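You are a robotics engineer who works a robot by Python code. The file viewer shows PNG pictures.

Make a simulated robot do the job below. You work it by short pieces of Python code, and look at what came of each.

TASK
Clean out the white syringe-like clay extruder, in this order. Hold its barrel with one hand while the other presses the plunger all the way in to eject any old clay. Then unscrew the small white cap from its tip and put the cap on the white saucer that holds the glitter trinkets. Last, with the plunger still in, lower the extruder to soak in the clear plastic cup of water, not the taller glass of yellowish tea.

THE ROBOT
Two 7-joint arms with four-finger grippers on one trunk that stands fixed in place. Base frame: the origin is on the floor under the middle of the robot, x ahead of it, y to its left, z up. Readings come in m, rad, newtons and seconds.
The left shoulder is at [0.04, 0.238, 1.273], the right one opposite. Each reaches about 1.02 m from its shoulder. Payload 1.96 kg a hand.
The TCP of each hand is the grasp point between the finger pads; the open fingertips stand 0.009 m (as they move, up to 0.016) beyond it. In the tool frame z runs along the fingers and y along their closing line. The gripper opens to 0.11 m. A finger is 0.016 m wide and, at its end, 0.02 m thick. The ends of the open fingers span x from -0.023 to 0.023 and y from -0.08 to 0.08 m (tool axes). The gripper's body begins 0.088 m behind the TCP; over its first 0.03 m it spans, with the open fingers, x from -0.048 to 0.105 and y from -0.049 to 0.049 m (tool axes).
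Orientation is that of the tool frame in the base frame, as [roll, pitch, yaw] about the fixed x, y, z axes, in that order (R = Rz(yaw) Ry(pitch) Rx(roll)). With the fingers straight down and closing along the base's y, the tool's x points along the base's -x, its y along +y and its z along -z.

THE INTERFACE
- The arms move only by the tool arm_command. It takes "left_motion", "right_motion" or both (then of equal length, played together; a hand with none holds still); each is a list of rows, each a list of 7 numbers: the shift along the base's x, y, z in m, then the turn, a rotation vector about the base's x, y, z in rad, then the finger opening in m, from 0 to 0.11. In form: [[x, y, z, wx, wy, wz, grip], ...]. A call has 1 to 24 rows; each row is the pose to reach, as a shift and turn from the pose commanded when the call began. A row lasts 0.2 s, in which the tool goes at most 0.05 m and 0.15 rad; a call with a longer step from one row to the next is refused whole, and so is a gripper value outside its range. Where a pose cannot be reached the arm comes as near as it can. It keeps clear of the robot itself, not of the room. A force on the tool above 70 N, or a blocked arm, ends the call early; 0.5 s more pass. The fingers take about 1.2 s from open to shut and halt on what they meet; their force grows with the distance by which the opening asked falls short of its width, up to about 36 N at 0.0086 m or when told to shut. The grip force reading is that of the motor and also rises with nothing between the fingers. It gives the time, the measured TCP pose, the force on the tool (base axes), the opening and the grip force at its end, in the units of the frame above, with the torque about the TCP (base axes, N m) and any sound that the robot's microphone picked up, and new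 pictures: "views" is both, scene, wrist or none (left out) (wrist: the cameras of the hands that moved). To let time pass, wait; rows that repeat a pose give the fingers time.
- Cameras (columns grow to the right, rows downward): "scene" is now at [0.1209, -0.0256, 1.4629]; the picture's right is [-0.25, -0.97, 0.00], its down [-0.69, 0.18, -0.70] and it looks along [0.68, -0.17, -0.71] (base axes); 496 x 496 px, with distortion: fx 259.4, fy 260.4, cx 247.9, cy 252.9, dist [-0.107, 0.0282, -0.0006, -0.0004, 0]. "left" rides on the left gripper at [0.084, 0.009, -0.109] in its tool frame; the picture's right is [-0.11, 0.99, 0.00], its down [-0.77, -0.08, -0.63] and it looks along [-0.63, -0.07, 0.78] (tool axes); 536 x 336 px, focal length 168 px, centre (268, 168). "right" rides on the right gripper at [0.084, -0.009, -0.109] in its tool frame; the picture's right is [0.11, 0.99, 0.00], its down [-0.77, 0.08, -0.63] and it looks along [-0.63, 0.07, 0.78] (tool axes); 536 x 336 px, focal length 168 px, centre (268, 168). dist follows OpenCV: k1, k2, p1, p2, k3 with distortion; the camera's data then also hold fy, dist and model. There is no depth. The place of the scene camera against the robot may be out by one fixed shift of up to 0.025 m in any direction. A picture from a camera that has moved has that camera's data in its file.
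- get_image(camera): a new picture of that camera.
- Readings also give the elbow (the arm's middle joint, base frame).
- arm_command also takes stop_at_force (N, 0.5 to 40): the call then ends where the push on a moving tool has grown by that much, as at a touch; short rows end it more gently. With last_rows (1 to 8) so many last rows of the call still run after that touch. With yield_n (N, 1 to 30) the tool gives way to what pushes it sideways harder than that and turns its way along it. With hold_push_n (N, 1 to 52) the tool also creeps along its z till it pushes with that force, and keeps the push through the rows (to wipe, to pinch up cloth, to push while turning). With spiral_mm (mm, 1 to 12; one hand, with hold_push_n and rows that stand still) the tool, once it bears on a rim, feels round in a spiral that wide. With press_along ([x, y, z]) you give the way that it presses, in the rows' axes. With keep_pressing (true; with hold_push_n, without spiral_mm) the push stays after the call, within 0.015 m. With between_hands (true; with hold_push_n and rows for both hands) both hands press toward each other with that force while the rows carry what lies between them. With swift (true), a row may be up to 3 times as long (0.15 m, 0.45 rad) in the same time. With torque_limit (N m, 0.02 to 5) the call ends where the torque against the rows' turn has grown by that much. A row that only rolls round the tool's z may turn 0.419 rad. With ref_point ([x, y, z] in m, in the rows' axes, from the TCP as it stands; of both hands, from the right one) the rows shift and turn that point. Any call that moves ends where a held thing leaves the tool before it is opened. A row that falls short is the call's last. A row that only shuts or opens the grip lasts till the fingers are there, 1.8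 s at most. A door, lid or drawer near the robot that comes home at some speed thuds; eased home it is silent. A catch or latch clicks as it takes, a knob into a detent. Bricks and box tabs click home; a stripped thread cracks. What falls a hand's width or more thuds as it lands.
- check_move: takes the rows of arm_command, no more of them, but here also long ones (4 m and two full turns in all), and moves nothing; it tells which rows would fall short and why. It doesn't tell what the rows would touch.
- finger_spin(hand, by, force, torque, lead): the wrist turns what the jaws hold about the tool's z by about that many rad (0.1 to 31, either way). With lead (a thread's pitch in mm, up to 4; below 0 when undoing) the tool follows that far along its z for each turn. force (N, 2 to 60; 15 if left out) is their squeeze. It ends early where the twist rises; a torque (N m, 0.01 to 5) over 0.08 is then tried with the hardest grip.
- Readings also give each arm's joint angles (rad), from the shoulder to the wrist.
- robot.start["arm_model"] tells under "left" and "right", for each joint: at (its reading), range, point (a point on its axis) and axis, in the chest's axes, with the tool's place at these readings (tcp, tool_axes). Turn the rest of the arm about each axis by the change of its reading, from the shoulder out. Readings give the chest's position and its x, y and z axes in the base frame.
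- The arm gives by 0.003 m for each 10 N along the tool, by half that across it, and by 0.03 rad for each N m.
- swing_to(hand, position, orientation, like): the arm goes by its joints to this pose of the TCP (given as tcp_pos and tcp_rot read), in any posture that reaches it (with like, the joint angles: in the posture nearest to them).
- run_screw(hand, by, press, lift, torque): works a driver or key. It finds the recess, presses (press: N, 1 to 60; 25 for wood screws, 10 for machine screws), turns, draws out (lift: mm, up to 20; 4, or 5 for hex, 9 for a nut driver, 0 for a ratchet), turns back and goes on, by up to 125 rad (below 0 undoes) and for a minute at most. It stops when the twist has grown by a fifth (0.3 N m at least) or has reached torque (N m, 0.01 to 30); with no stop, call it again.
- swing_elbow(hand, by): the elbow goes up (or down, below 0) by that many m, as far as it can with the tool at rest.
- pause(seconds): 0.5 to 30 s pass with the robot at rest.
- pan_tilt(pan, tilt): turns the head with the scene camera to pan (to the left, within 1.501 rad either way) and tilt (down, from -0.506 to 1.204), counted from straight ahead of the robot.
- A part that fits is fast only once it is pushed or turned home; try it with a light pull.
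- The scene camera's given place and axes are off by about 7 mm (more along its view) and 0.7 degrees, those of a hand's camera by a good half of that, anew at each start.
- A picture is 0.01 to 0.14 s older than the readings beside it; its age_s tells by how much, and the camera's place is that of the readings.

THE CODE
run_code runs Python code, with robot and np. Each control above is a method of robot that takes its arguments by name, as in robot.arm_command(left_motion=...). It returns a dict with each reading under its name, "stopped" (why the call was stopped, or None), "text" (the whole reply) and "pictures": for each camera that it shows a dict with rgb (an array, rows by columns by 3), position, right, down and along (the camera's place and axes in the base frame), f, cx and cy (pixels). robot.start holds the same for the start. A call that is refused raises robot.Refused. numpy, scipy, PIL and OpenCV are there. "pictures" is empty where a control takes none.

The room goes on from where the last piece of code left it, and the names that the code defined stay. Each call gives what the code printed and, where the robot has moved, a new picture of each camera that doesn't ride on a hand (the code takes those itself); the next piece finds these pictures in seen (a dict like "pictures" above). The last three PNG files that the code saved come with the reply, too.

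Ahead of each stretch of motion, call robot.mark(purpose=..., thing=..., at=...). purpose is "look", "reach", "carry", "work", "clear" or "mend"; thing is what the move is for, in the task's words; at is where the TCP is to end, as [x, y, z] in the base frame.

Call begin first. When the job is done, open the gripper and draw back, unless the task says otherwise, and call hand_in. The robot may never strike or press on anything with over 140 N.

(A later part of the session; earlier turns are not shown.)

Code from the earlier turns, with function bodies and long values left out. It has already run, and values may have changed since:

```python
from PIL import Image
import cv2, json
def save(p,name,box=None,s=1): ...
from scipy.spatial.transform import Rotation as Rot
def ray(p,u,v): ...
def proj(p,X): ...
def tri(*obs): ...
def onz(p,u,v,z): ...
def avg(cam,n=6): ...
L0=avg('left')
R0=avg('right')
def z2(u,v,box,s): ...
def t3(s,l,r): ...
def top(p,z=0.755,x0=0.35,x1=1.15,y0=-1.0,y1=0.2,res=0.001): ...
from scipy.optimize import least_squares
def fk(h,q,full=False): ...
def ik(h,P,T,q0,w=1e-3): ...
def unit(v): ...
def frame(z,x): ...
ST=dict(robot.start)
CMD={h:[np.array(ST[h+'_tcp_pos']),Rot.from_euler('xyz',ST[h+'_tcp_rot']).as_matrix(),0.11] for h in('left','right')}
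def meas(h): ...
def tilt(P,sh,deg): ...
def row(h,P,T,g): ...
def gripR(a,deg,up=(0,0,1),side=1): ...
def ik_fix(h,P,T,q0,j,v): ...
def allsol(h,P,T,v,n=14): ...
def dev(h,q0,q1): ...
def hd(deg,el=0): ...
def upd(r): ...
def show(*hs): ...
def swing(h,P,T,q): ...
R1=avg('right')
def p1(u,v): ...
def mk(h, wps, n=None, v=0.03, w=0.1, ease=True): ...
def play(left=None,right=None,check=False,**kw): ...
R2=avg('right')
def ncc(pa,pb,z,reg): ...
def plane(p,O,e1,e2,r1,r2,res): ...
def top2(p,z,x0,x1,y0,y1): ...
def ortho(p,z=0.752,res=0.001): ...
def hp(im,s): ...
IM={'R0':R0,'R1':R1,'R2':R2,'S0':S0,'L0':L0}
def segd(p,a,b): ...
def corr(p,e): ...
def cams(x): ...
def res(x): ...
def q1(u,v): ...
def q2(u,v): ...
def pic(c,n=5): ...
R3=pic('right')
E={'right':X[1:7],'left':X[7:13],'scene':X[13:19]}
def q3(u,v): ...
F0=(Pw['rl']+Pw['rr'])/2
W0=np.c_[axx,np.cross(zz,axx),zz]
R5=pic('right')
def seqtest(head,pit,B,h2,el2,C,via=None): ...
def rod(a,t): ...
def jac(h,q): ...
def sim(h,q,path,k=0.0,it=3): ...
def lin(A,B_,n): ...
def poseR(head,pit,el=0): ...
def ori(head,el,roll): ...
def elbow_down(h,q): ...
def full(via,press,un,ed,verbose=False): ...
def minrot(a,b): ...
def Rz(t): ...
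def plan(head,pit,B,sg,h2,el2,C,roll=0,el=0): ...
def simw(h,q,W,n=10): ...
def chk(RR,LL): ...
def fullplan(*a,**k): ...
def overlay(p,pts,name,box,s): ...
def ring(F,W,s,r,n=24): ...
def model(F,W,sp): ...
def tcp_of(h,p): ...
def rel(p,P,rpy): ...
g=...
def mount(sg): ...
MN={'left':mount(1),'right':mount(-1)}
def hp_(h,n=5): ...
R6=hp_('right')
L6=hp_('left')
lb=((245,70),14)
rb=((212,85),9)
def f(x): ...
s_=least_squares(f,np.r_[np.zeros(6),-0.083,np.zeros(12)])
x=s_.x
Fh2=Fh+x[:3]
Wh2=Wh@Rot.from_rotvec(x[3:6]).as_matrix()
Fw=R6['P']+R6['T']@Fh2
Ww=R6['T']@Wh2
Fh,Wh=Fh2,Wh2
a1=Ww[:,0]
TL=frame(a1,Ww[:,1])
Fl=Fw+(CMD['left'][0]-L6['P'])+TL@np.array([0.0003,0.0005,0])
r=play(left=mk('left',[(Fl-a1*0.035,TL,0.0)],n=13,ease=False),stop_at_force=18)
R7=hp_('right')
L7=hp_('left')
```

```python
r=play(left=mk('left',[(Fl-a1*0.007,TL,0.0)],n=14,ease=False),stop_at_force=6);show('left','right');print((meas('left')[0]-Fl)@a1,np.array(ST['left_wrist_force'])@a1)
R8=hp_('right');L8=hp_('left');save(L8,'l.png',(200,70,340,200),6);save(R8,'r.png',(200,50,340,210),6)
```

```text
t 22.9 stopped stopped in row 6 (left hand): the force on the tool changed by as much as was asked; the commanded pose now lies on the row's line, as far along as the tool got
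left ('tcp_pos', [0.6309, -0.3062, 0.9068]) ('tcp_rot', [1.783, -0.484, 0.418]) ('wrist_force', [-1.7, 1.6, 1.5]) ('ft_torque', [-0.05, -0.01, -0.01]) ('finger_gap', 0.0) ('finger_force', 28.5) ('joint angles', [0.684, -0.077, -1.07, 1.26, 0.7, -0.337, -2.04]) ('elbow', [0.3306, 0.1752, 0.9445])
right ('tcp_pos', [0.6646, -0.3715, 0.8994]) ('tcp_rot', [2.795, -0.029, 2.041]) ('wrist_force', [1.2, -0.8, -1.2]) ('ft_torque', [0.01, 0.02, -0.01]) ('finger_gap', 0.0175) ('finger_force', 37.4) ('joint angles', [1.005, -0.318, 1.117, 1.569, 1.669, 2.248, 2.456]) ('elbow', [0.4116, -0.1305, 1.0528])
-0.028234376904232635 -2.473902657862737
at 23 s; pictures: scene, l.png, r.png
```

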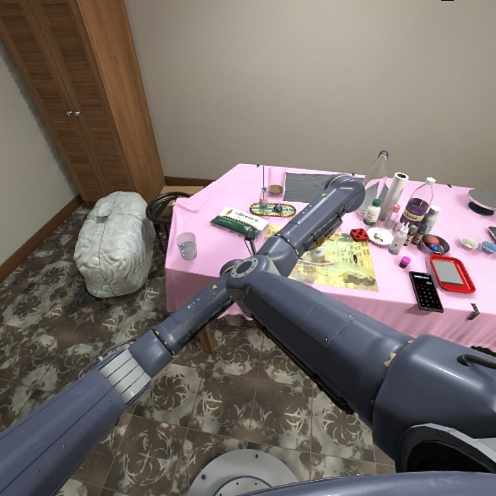

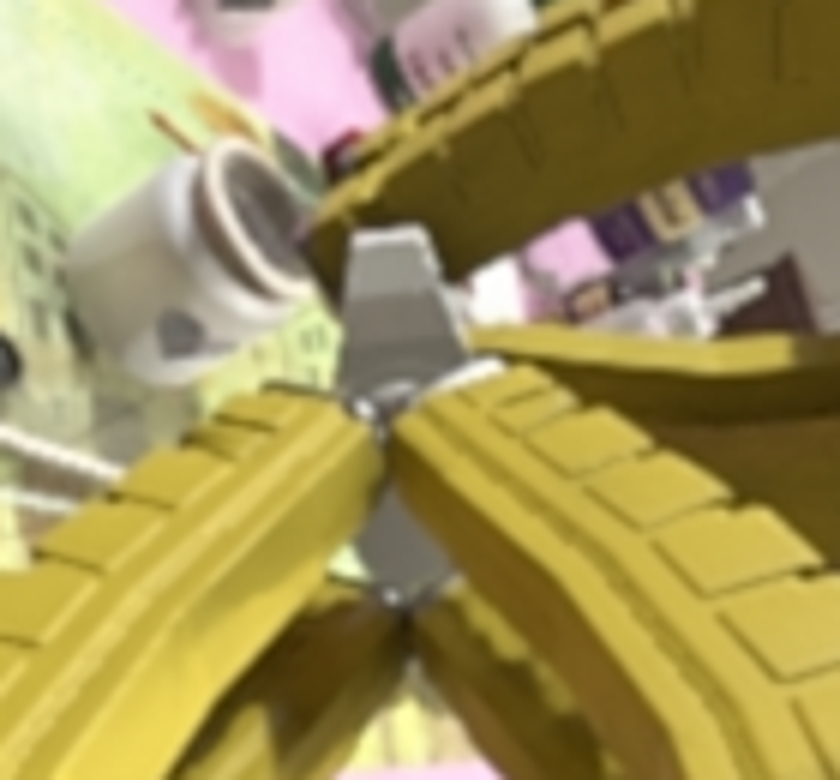

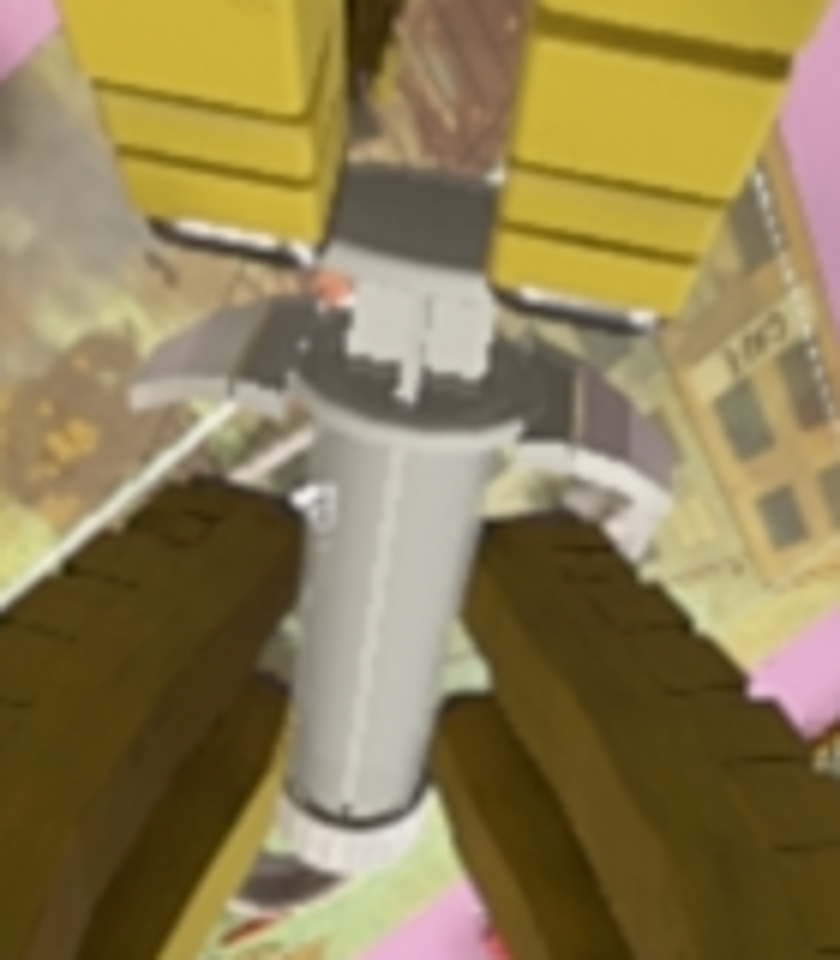

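```python
CMD['left'][1]=TL;CMD['left'][0]=Fl+a1*((CMD['left'][0]-Fl)@a1)
P0=CMD['left'][0].copy()
r=play(left=[(P0+a1*d,TL,0.0) for d in(0.002,0.004,0.006,0.0075,0.0075,0.0075)]);show('left','right');print((meas('left')[0]-Fl)@a1,np.array(ST['left_wrist_force'])@a1,(meas('right')[0]-CMD['right'][0])@a1)
R9=hp_('right');save(R9,'r.png',(200,50,340,210),6)
```

```text
t 24.1 stopped None
left ('tcp_pos', [0.6314, -0.3103, 0.9067]) ('tcp_rot', [1.783, -0.484, 0.418]) ('wrist_force', [-4.9, 7.4, 2.6]) ('ft_torque', [-0.06, 0.01, -0.04]) ('finger_gap', 0.0) ('finger_force', 30.2) ('joint angles', [0.689, -0.084, -1.073, 1.246, 0.698, -0.328, -2.04]) ('elbow', [0.3285, 0.1731, 0.9436])
right ('tcp_pos', [0.6671, -0.3728, 0.9]) ('tcp_rot', [2.794, -0.026, 2.038]) ('wrist_force', [6.0, -8.3, -2.7]) ('ft_torque', [0.0, -0.04, -0.04]) ('finger_gap', 0.0172) ('finger_force', 37.2) ('joint angles', [1.005, -0.314, 1.117, 1.567, 1.672, 2.244, 2.457]) ('elbow', [0.4084, -0.1304, 1.0553])
-0.024474782234584342 -9.186193820732802 0.003411401388477809
at 24 s; pictures: scene, r.png
```

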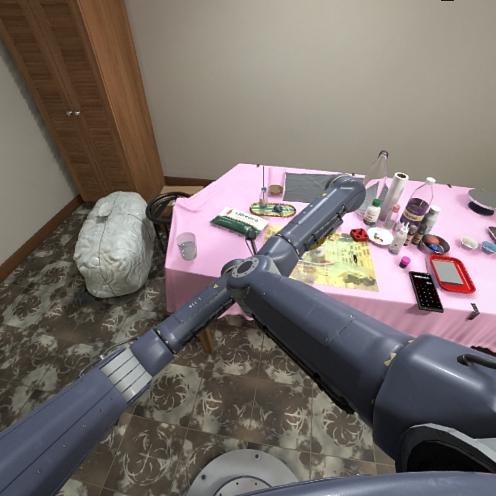

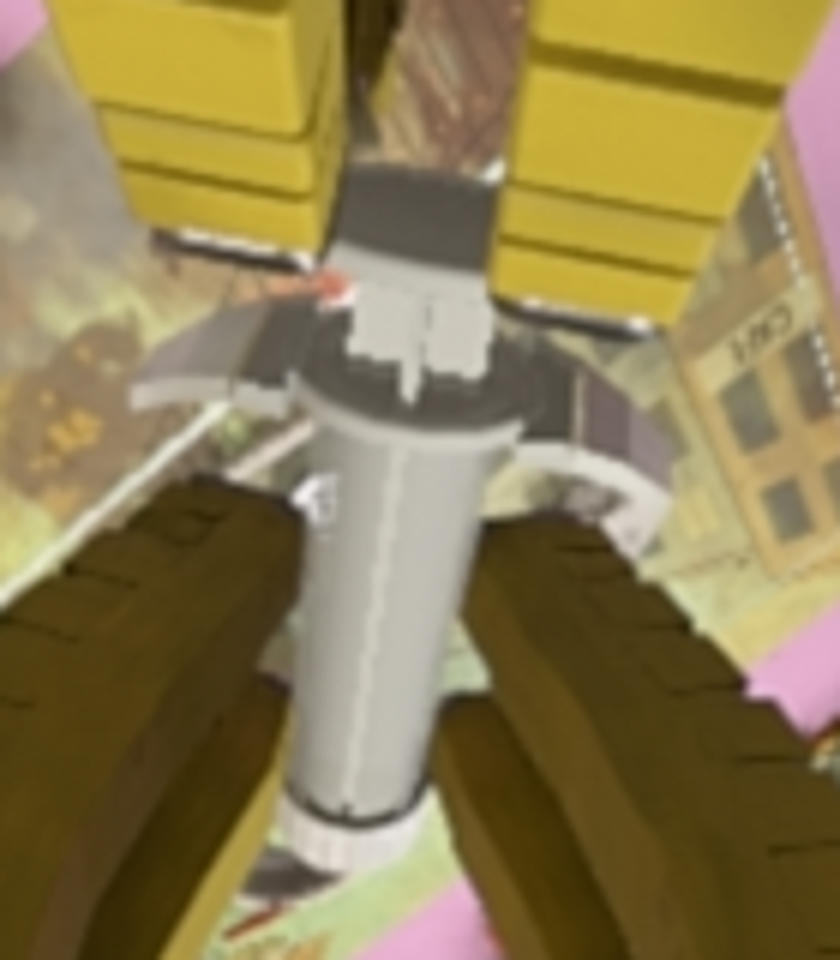

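```python
r=play(left=[(P0+a1*d,TL,0.0) for d in(0.0105,0.0135,0.016,0.016)]);show('left','right');print((meas('left')[0]-Fl)@a1,np.array(ST['left_wrist_force'])@a1,(meas('right')[0]-CMD['right'][0])@a1)
R10=hp_('right');F_=R10['P']+R10['T']@Fh;W_=R10['T']@Wh
def ell(F,W,s,a,b,n=32): t=np.linspace(0,2*np.pi,n,endpoint=False);return F+W[:,0]*s+a*np.outer(np.cos(t),W[:,1])+b*np.outer(np.sin(t),W[:,2])
overlay(R10,[(ring(F_,W_,0,0.0125),(255,0,0)),(ell(F_,W_,-0.017,0.0175,0.010),(0,0,255)),(ring(F_,W_,0.082,0.0132),(0,160,0)),(ring(F_,W_,0.096,0.0132),(0,160,160))],'r.png',(200,50,340,210),6)
```

```text
t 25.1 stopped None
left ('tcp_pos', [0.635, -0.3146, 0.9057]) ('tcp_rot', [1.78, -0.485, 0.416]) ('wrist_force', [-15.1, 18.8, 5.2]) ('ft_torque', [-0.14, -0.03, -0.05]) ('finger_gap', 0.0022) ('finger_force', 29.8) ('joint angles', [0.703, -0.091, -1.091, 1.218, 0.707, -0.302, -2.046]) ('elbow', [0.3316, 0.1695, 0.95])
right ('tcp_pos', [0.6683, -0.3759, 0.898]) ('tcp_rot', [2.798, -0.021, 2.029]) ('wrist_force', [14.2, -18.2, -5.9]) ('ft_torque', [-0.1, -0.05, -0.34]) ('finger_gap', 0.0163) ('finger_force', 36.9) ('joint angles', [1.004, -0.309, 1.114, 1.562, 1.682, 2.232, 2.475]) ('elbow', [0.4105, -0.1306, 1.0514])
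-0.018865859661654993 -24.366255050100648 0.00701487991228763
at 25 s; pictures: scene, r.png
```

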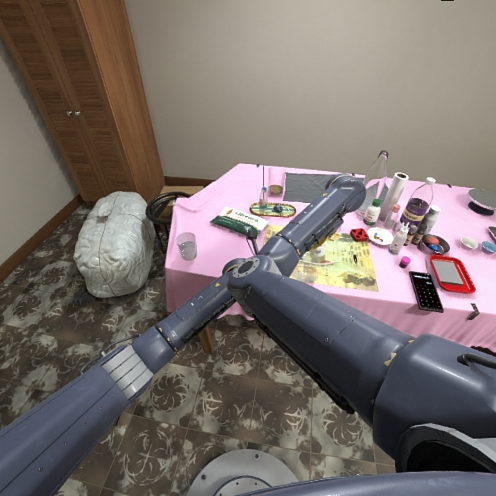

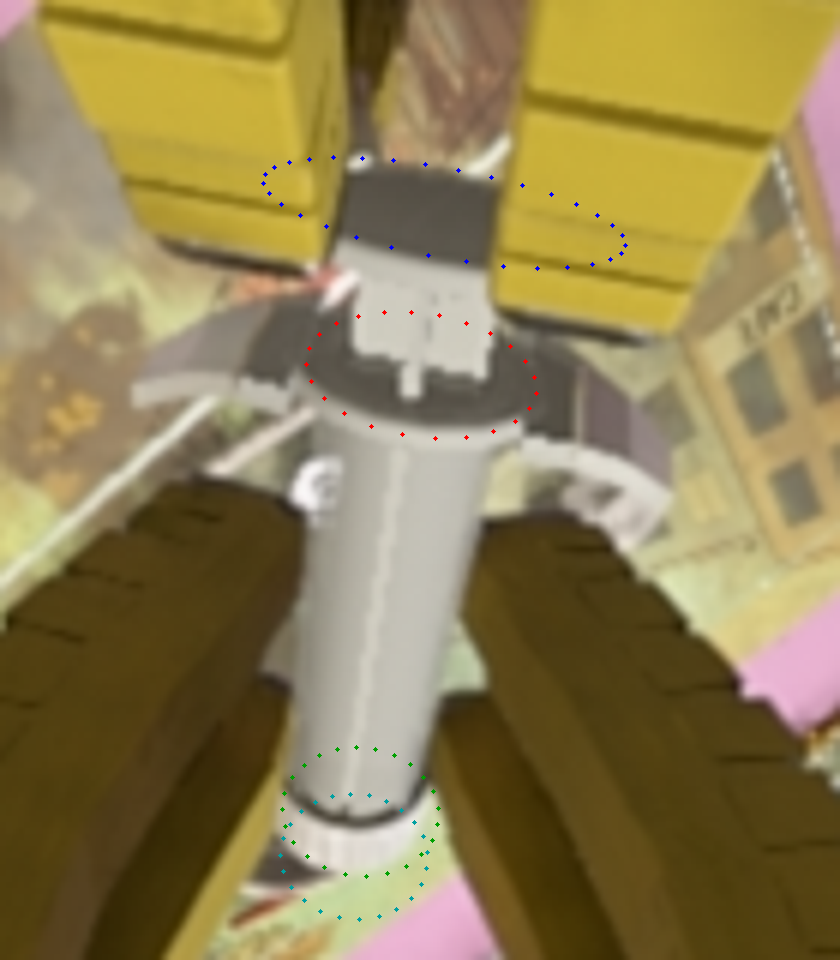

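```python
for q_,u in((q1,(462,745)),(q1,(458,785)),(q2,(470,860)),(q2,(465,922)),(q3,(410,848)),(q3,(408,880))):
    print(W0.T@(onz(*q_(*u),0.7868)-F0))
S10=pic('scene',8);save(S10,'s.png',(168,222,208,268),20);save(L0,'l.png',(268,125,318,180),18)
for dg in(6,9,12,15):
    P=np.array([0.828,0.02,0.868]);T=tilt(P,(0.04,.238),dg)@Rz(np.pi)
    print(dg,ik('left',P,T,np.array([1.07,-0.1,-0.62,0.64,0.88,-1.53,-1.84])),robot.check_move(left_motion=[row('left',Fl-a1*0.15,TL,0),row('left',P+[-0.03,0,0.1],T,0),row('left',P,T,0)])['text'])
```

```text
[ 0.0732 -0.0006  0.0133]
[ 0.0855 -0.0003  0.0133]
[ 0.0744 -0.0008  0.0133]
[ 0.0874 -0.0003  0.0133]
[ 0.0753 -0.0001  0.0133]
[0.0877 0.0004 0.0133]
6 (array([ 1.2742, -0.2207, -0.6096,  0.1711,  0.9631, -1.5277, -2.6436]), np.float64(0.020715762573116418)) left hand would fall short: row 3 (row 3: the arm is stretched; short by 0.049 m and 0.0 rad; no clear posture reaches the last pose from here; it does with the tool turned by [-0.14, -0.506, 0.0] rad about the base axes)
9 (array([ 1.2704, -0.2202, -0.6125,  0.1713,  0.944 , -1.4788, -2.6616]), np.float64(0.011685052407359613)) left hand would fall short: row 3 (row 3: the arm is stretched; short by 0.023 m and 0.0 rad; no clear posture reaches the last pose from here; it does with the tool turned by [-0.14, -0.506, 0.0] rad about the base axes)
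12 (array([ 1.2659, -0.2189, -0.6231,  0.1731,  0.9323, -1.4295, -2.6778]), np.float64(0.0027567290595003624)) every row is in reach
15 (array([ 1.1649, -0.1442, -0.6655,  0.4452,  0.9611, -1.5283, -2.5548]), np.float64(1.3577749279071465e-05)) every row is in reach
at 25 s; pictures: scene, s.png, l.png
```

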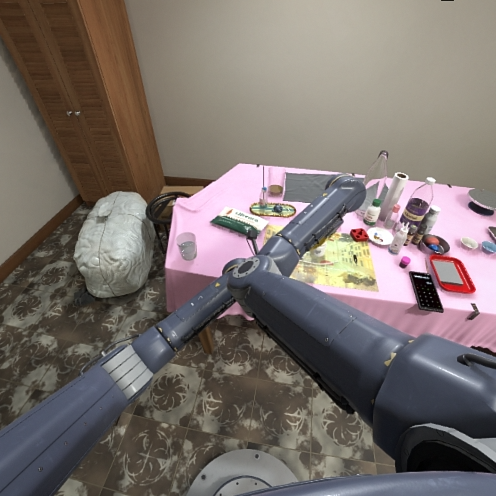

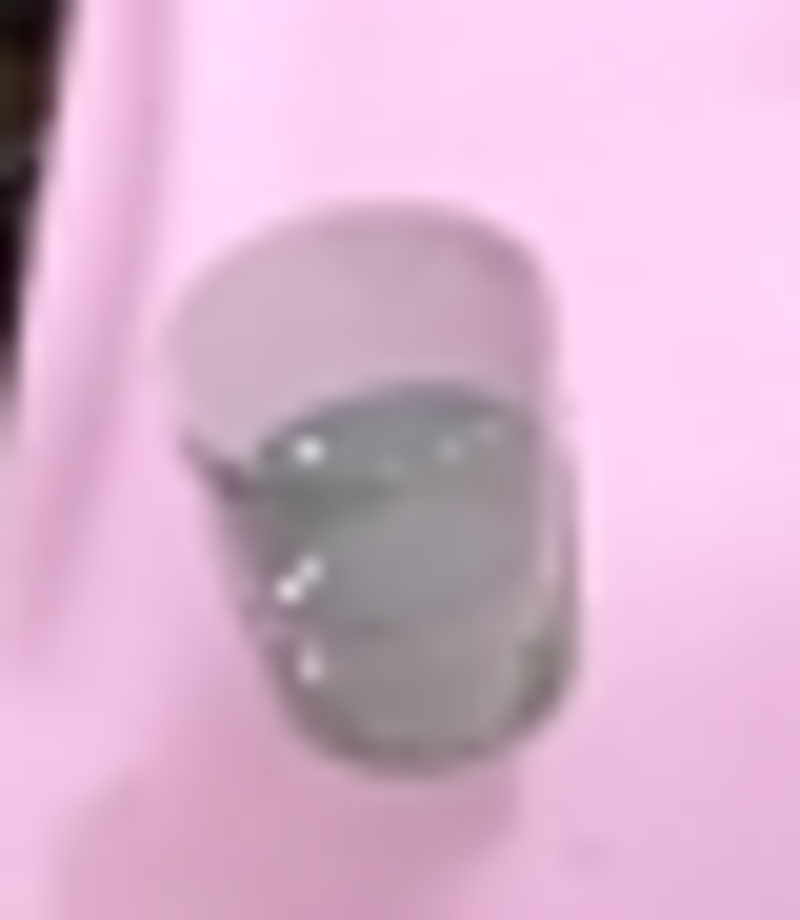

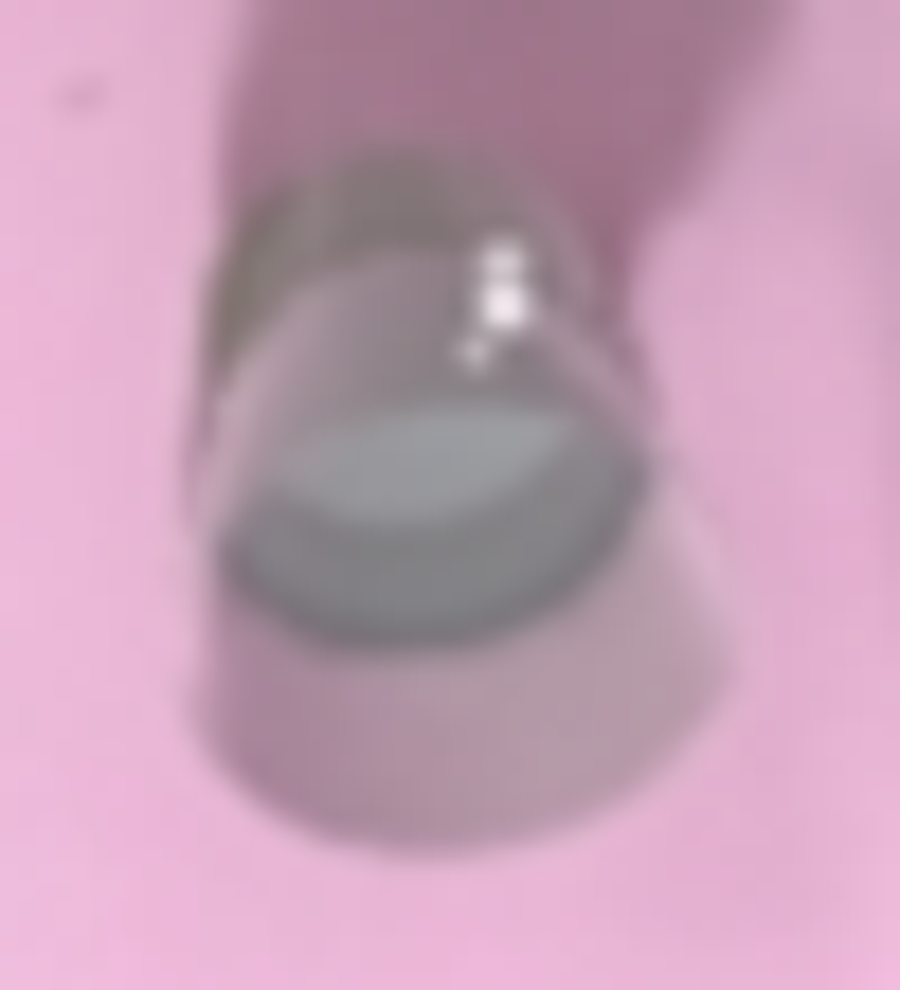

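```python
def toolcam(h,p):
    q=dict(p);q['position']=MN[h][0].copy();q['right'],q['down'],q['along']=MN[h][1].T;return corr(q,E[h])
def prof(h,p,x):
    im=plane(toolcam(h,p),[x,0,0],[0,1,0],[0,0,-1],(-0.05,0.05),(-0.035,0.045),0.0002).copy()
    for y in np.arange(-0.04,0.041,0.01):
        for z in np.arange(-0.04,0.031,0.01): cv2.circle(im,(int((y+.05)/.0002),int((0.035-z)/.0002)),3 if abs(z)<1e-6 else 1,(255,0,0),-1)
    return im
Image.fromarray(np.vstack([np.hstack([prof('right',R5,0.022),prof('right',R3,0.022)]),np.hstack([prof('right',R1,0.022),prof('left',L6,0.022)])])).save('a.png')
Image.fromarray(np.hstack([prof('right',R5,-0.008),prof('right',R3,-0.008)])).save('b.png')
```

```text
at 25 s; pictures: a.png, b.png
```

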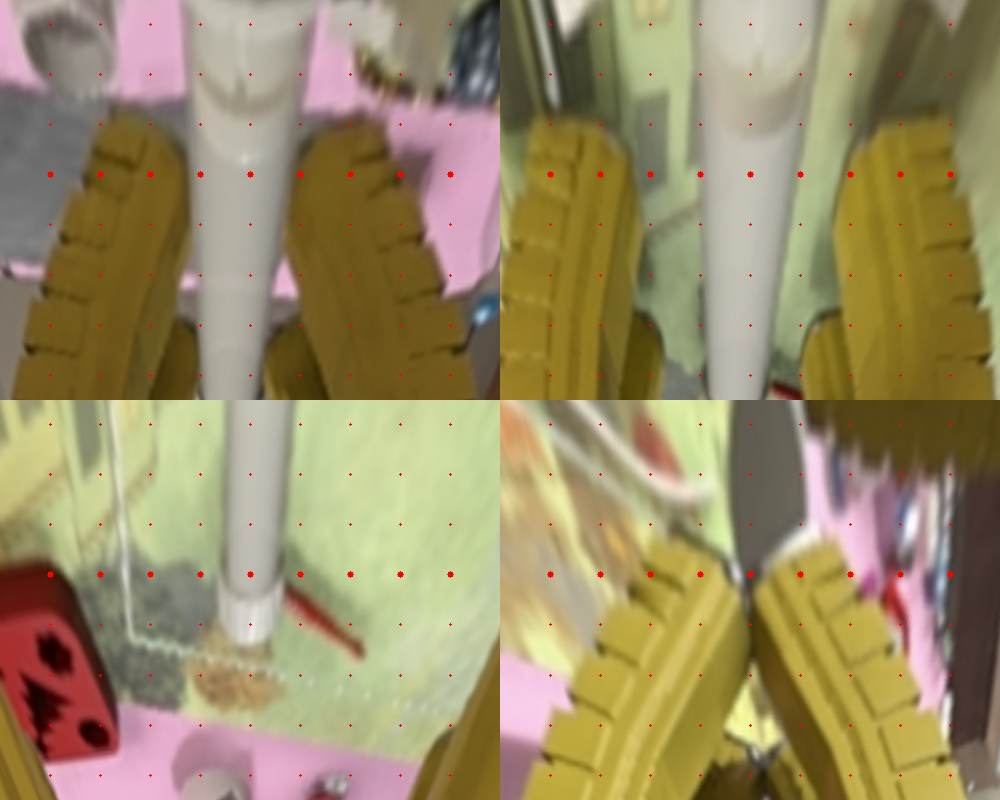

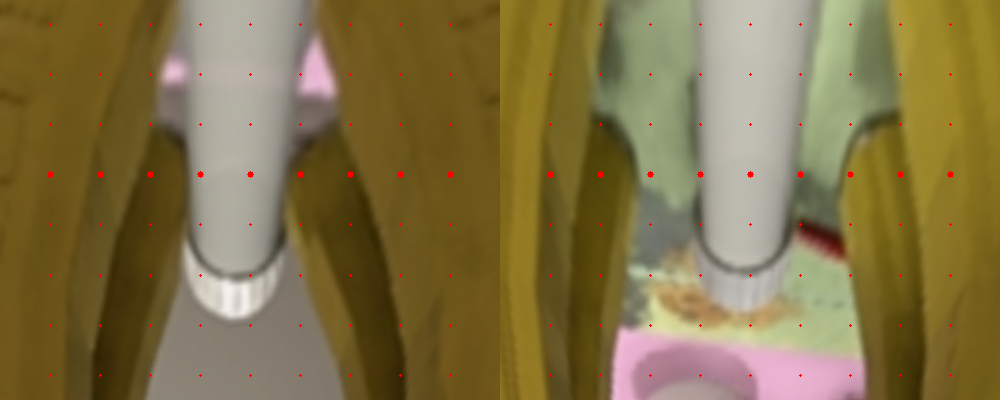

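```python
robot.mark(purpose='reach',thing='clay extruder barrel, just under the flange',at=(Fl+a1*0.002).tolist())
r=play(left=[(Fl+a1*s,TL,g) for s,g in((-0.026,0.0),(-0.034,0.0),(-0.037,0.032),(-0.037,0.032),(-0.034,0.032))]);show('left')
if ST['left_finger_gap']>0.028:
    r=play(left=mk('left',[(Fl+a1*0.001,TL,0.032)],n=8,ease=False),stop_at_force=3);show('left','right');print((meas('left')[0]-Fl)@a1)
R11=hp_('right');L11=hp_('left');save(L11,'l.png',(200,70,340,200),6);save(R11,'r.png',(200,50,340,210),6)
```

```text
t 26.4 stopped None
left ('tcp_pos', [0.628, -0.3027, 0.9074]) ('tcp_rot', [1.785, -0.487, 0.416]) ('wrist_force', [0.1, 0.1, 0.0]) ('ft_torque', [0.0, -0.03, 0.01]) ('finger_gap', 0.0334) ('finger_force', 3.6) ('joint angles', [0.682, -0.066, -1.073, 1.276, 0.689, -0.342, -2.023]) ('elbow', [0.3309, 0.1818, 0.9408])
t 28.5 stopped None
left ('tcp_pos', [0.6449, -0.3309, 0.9023]) ('tcp_rot', [1.783, -0.487, 0.416]) ('wrist_force', [-1.8, -0.2, 0.5]) ('ft_torque', [0.0, 0.0, 0.05]) ('finger_gap', 0.0334) ('finger_force', 4.2) ('joint angles', [0.747, -0.127, -1.131, 1.127, 0.71, -0.246, -2.04]) ('elbow', [0.3444, 0.1519, 0.9614])
right ('tcp_pos', [0.6662, -0.371, 0.8998]) ('tcp_rot', [2.795, -0.03, 2.04]) ('wrist_force', [0.2, -0.3, -0.3]) ('ft_torque', [0.0, 0.02, -0.02]) ('finger_gap', 0.0177) ('finger_force', 37.4) ('joint angles', [1.005, -0.318, 1.117, 1.569, 1.667, 2.25, 2.454]) ('elbow', [0.4124, -0.1267, 1.0549])
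0.0004975906701739343
at 29 s; pictures: scene, l.png, r.png
```

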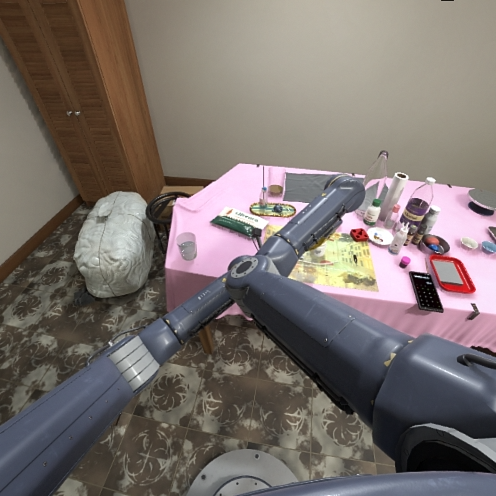

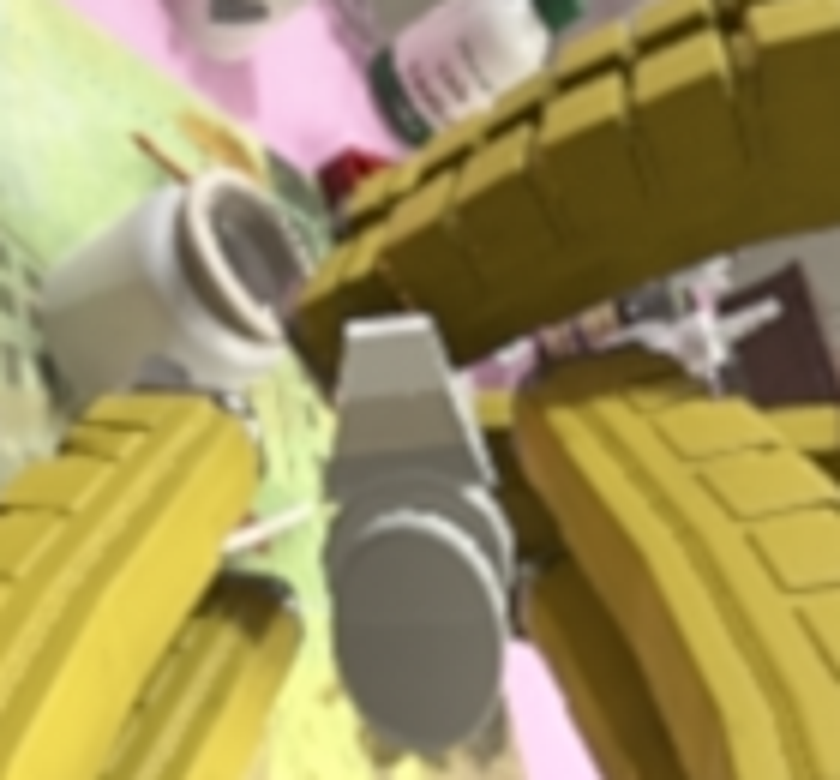

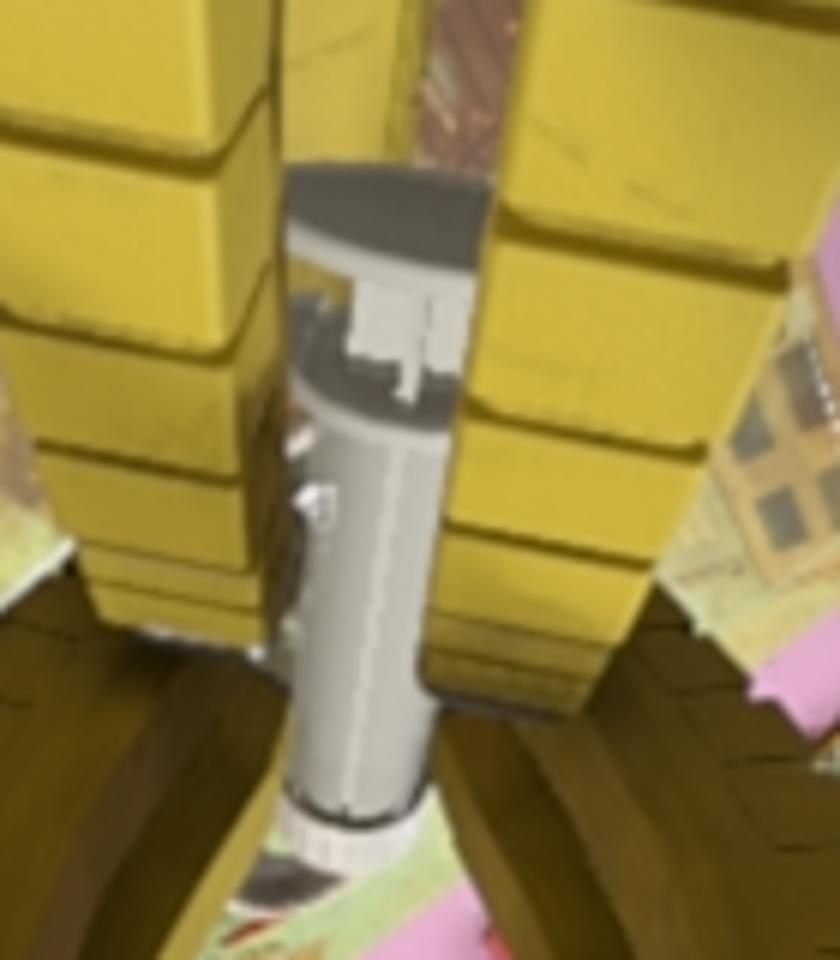

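```python
tc=toolcam('left',L11)
def inz(c,uv,b,z): return onz(c,*z2(*uv,*b),z)
b=((200,70),6)
for z in(-0.004,0,0.004):
    print(z,'flange',inz(tc,(327,560),b,z),inz(tc,(512,555),b,z),inz(tc,(415,478),b,z),'pad',inz(tc,(333,630),b,z-.017),inz(tc,(503,635),b,z-.017),inz(tc,(410,526),b,z-.017),inz(tc,(425,750),b,z-.017),'wing',inz(tc,(390,330),b,z+.007))
for uv in((256,450),(518,420),(300,620),(523,610)): print(inz(tc,uv,b,0.002))
print(L11['T'].T@(R11['P']+R11['T']@Fh-L11['P']))
pts=[(np.array([L11['P']+L11['T']@np.array([x,0.034,0.014]) for x in(-.023,-.007,.007,.023)]),(255,0,0))]
overlay(R11,pts,'r.png',(200,50,340,210),6)
```

```text
-0.004 flange [ 0.0032 -0.01   -0.004 ] [ 0.0017  0.0138 -0.004 ] [ 0.0145  0.0026 -0.004 ] pad [ 0.0059 -0.0077 -0.021 ] [ 0.0032  0.0116 -0.021 ] [ 0.0194  0.0025 -0.021 ] [-0.0152  0.0009 -0.021 ] wing [0.0305 0.0012 0.003 ]
0 flange [ 0.0002 -0.0107  0.    ] [-0.0014  0.014   0.    ] [0.0119 0.0023 0.    ] pad [ 0.0024 -0.0084 -0.017 ] [-0.0003  0.0117 -0.017 ] [ 0.0166  0.0022 -0.017 ] [-0.0196  0.0005 -0.017 ] wing [0.0287 0.0009 0.007 ]
0.004 flange [-0.0028 -0.0114  0.004 ] [-0.0044  0.0142  0.004 ] [0.0094 0.002  0.004 ] pad [-0.001  -0.0092 -0.013 ] [-0.0039  0.0118 -0.013 ] [ 0.0138  0.0019 -0.013 ] [-0.024   0.0002 -0.013 ] wing [0.0269 0.0006 0.011 ]
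[ 0.0167 -0.0173  0.002 ]
[0.0178 0.0156 0.002 ]
[-0.0116 -0.0165  0.002 ]
[-0.0128  0.0152  0.002 ]
[0.0002 0.0005 0.0005]
at 29 s; pictures: r.png
```

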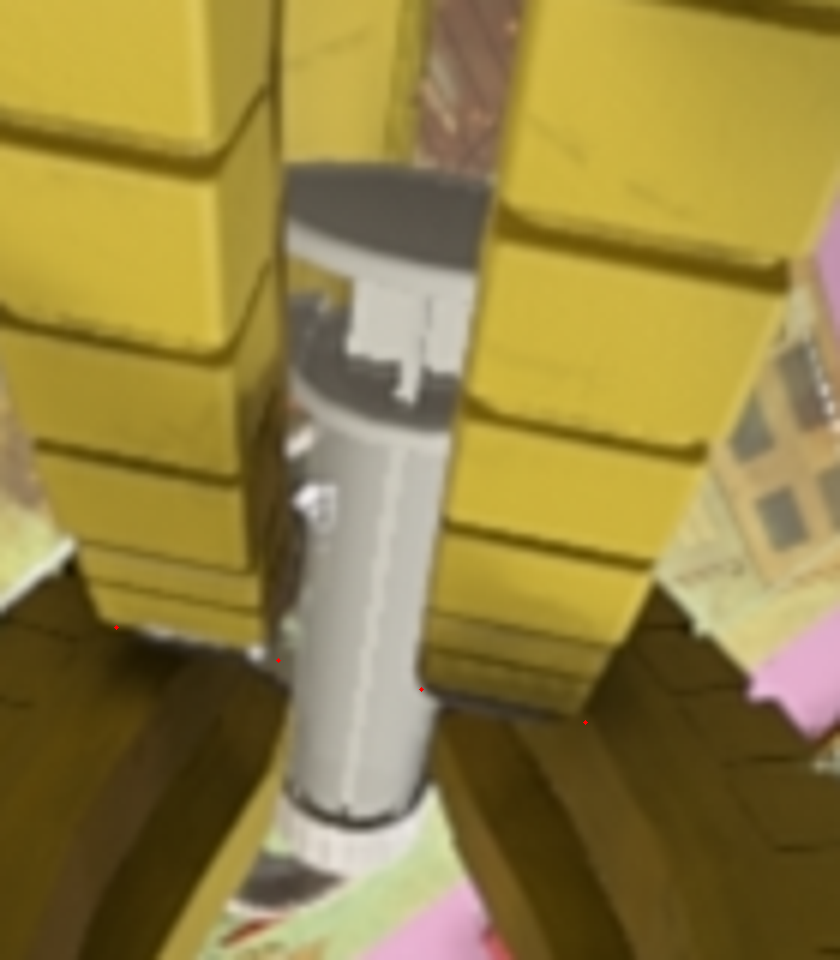

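```python
Pg=Fl+a1*0.004+TL[:,1]*0.0018+TL[:,0]*0.0005
r=play(left=[(Pg-a1*0.002,TL,0.025),(Pg,TL,0.022),(Pg,TL,0.005),(Pg,TL,0.005),(Pg,TL,0.005)]);show('left','right');print(TL.T@np.array(ST['left_wrist_force']))
R12=hp_('right');L12=hp_('left');save(L12,'l.png',(200,70,340,210),6);save(R12,'r.png',(200,50,340,210),6)
```

```text
t 30.3 stopped None
left ('tcp_pos', [0.6482, -0.3356, 0.9041]) ('tcp_rot', [1.785, -0.487, 0.414]) ('wrist_force', [3.4, -5.6, 0.1]) ('ft_torque', [0.02, 0.03, -0.03]) ('finger_gap', 0.0126) ('finger_force', 22.1) ('joint angles', [0.761, -0.138, -1.145, 1.105, 0.717, -0.234, -2.04]) ('elbow', [0.3489, 0.1464, 0.9688])
right ('tcp_pos', [0.6651, -0.3683, 0.8995]) ('tcp_rot', [2.796, -0.032, 2.043]) ('wrist_force', [-3.6, 4.9, 1.9]) ('ft_torque', [-0.02, 0.03, 0.08]) ('finger_gap', 0.0178) ('finger_force', 36.4) ('joint angles', [1.005, -0.321, 1.119, 1.573, 1.663, 2.255, 2.449]) ('elbow', [0.4095, -0.1239, 1.06])
[0.7858 1.081  6.4144]
at 30 s; pictures: scene, l.png, r.png
```

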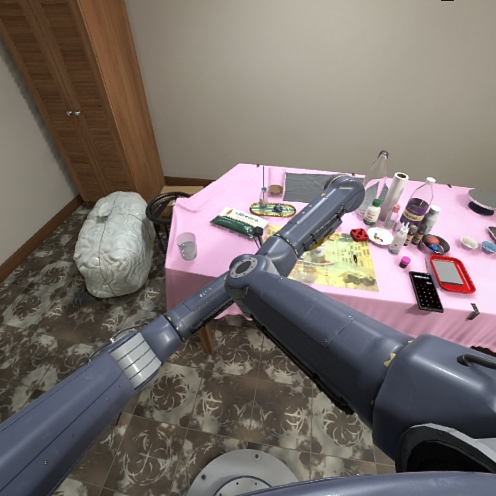

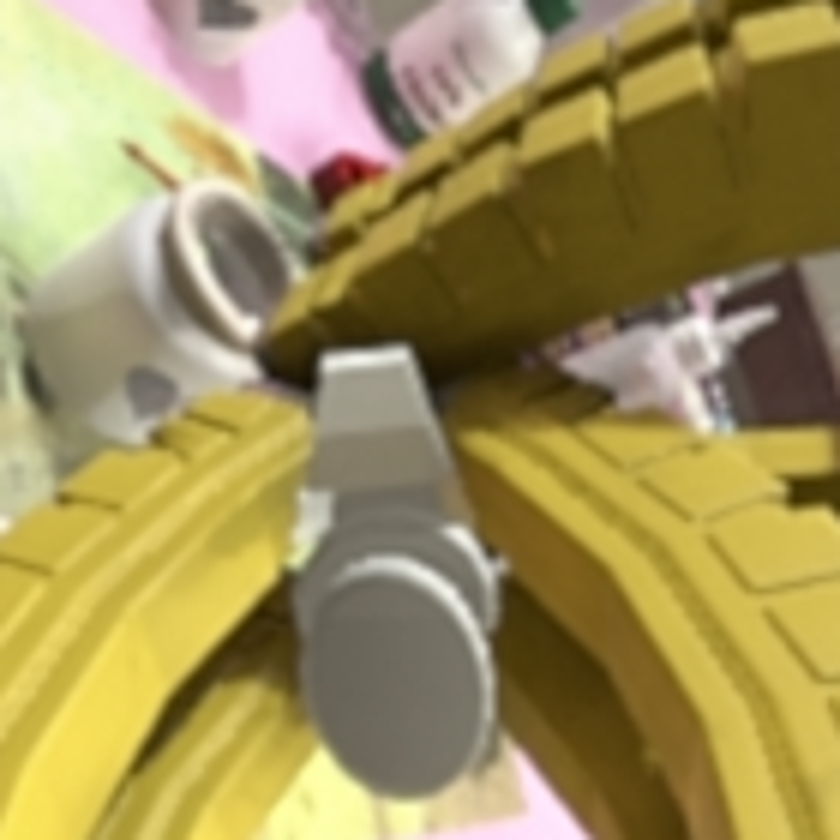

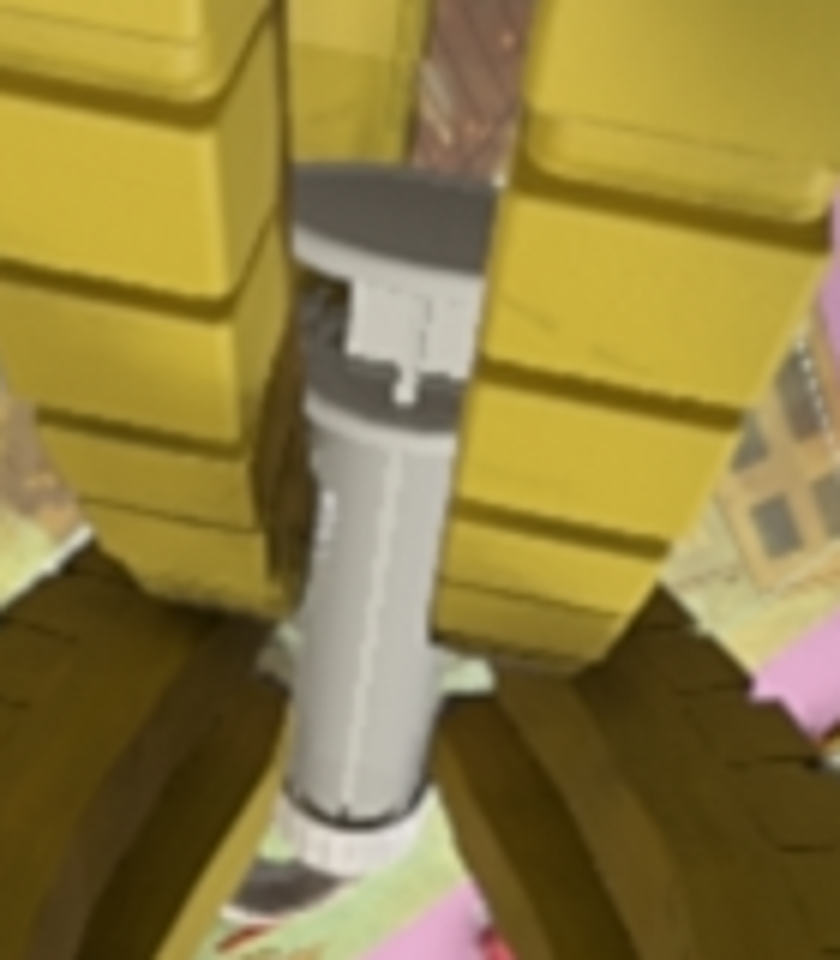

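```python
Pr,Tr,_=CMD['right']
robot.mark(purpose='clear',thing='clay extruder barrel (handed to the left hand)',at=(Pr+a1*0.003).tolist())
r=play(left=[(Pg,TL,0.0)]*6,right=[(Pr-a1*0.001,Tr,0.008),(Pr-a1*0.002,Tr,0.008),(Pr-a1*0.002,Tr,0.008),(Pr-a1*0.001,Tr,0.04),(Pr,Tr,0.04),(Pr+a1*0.002,Tr,0.04)]);show('left','right')
R13=hp_('right');L13=hp_('left');save(L13,'l.png',(200,70,340,210),6);save(R13,'r.png',(200,50,340,210),6)
```

```text
t 32.5 stopped None
left ('tcp_pos', [0.646, -0.3323, 0.9026]) ('tcp_rot', [1.786, -0.487, 0.414]) ('wrist_force', [0.2, 0.5, 0.4]) ('ft_torque', [0.01, 0.04, 0.03]) ('finger_gap', 0.009) ('finger_force', 32.6) ('joint angles', [0.754, -0.134, -1.136, 1.117, 0.71, -0.243, -2.039]) ('elbow', [0.3467, 0.1489, 0.9677])
right ('tcp_pos', [0.6652, -0.373, 0.9]) ('tcp_rot', [2.796, -0.028, 2.041]) ('wrist_force', [1.0, -0.3, -0.3]) ('ft_torque', [0.01, -0.01, -0.01]) ('finger_gap', 0.0407) ('finger_force', 3.6) ('joint angles', [1.007, -0.314, 1.119, 1.566, 1.667, 2.251, 2.45]) ('elbow', [0.4119, -0.1307, 1.0551])
at 33 s; pictures: scene, l.png, r.png
```

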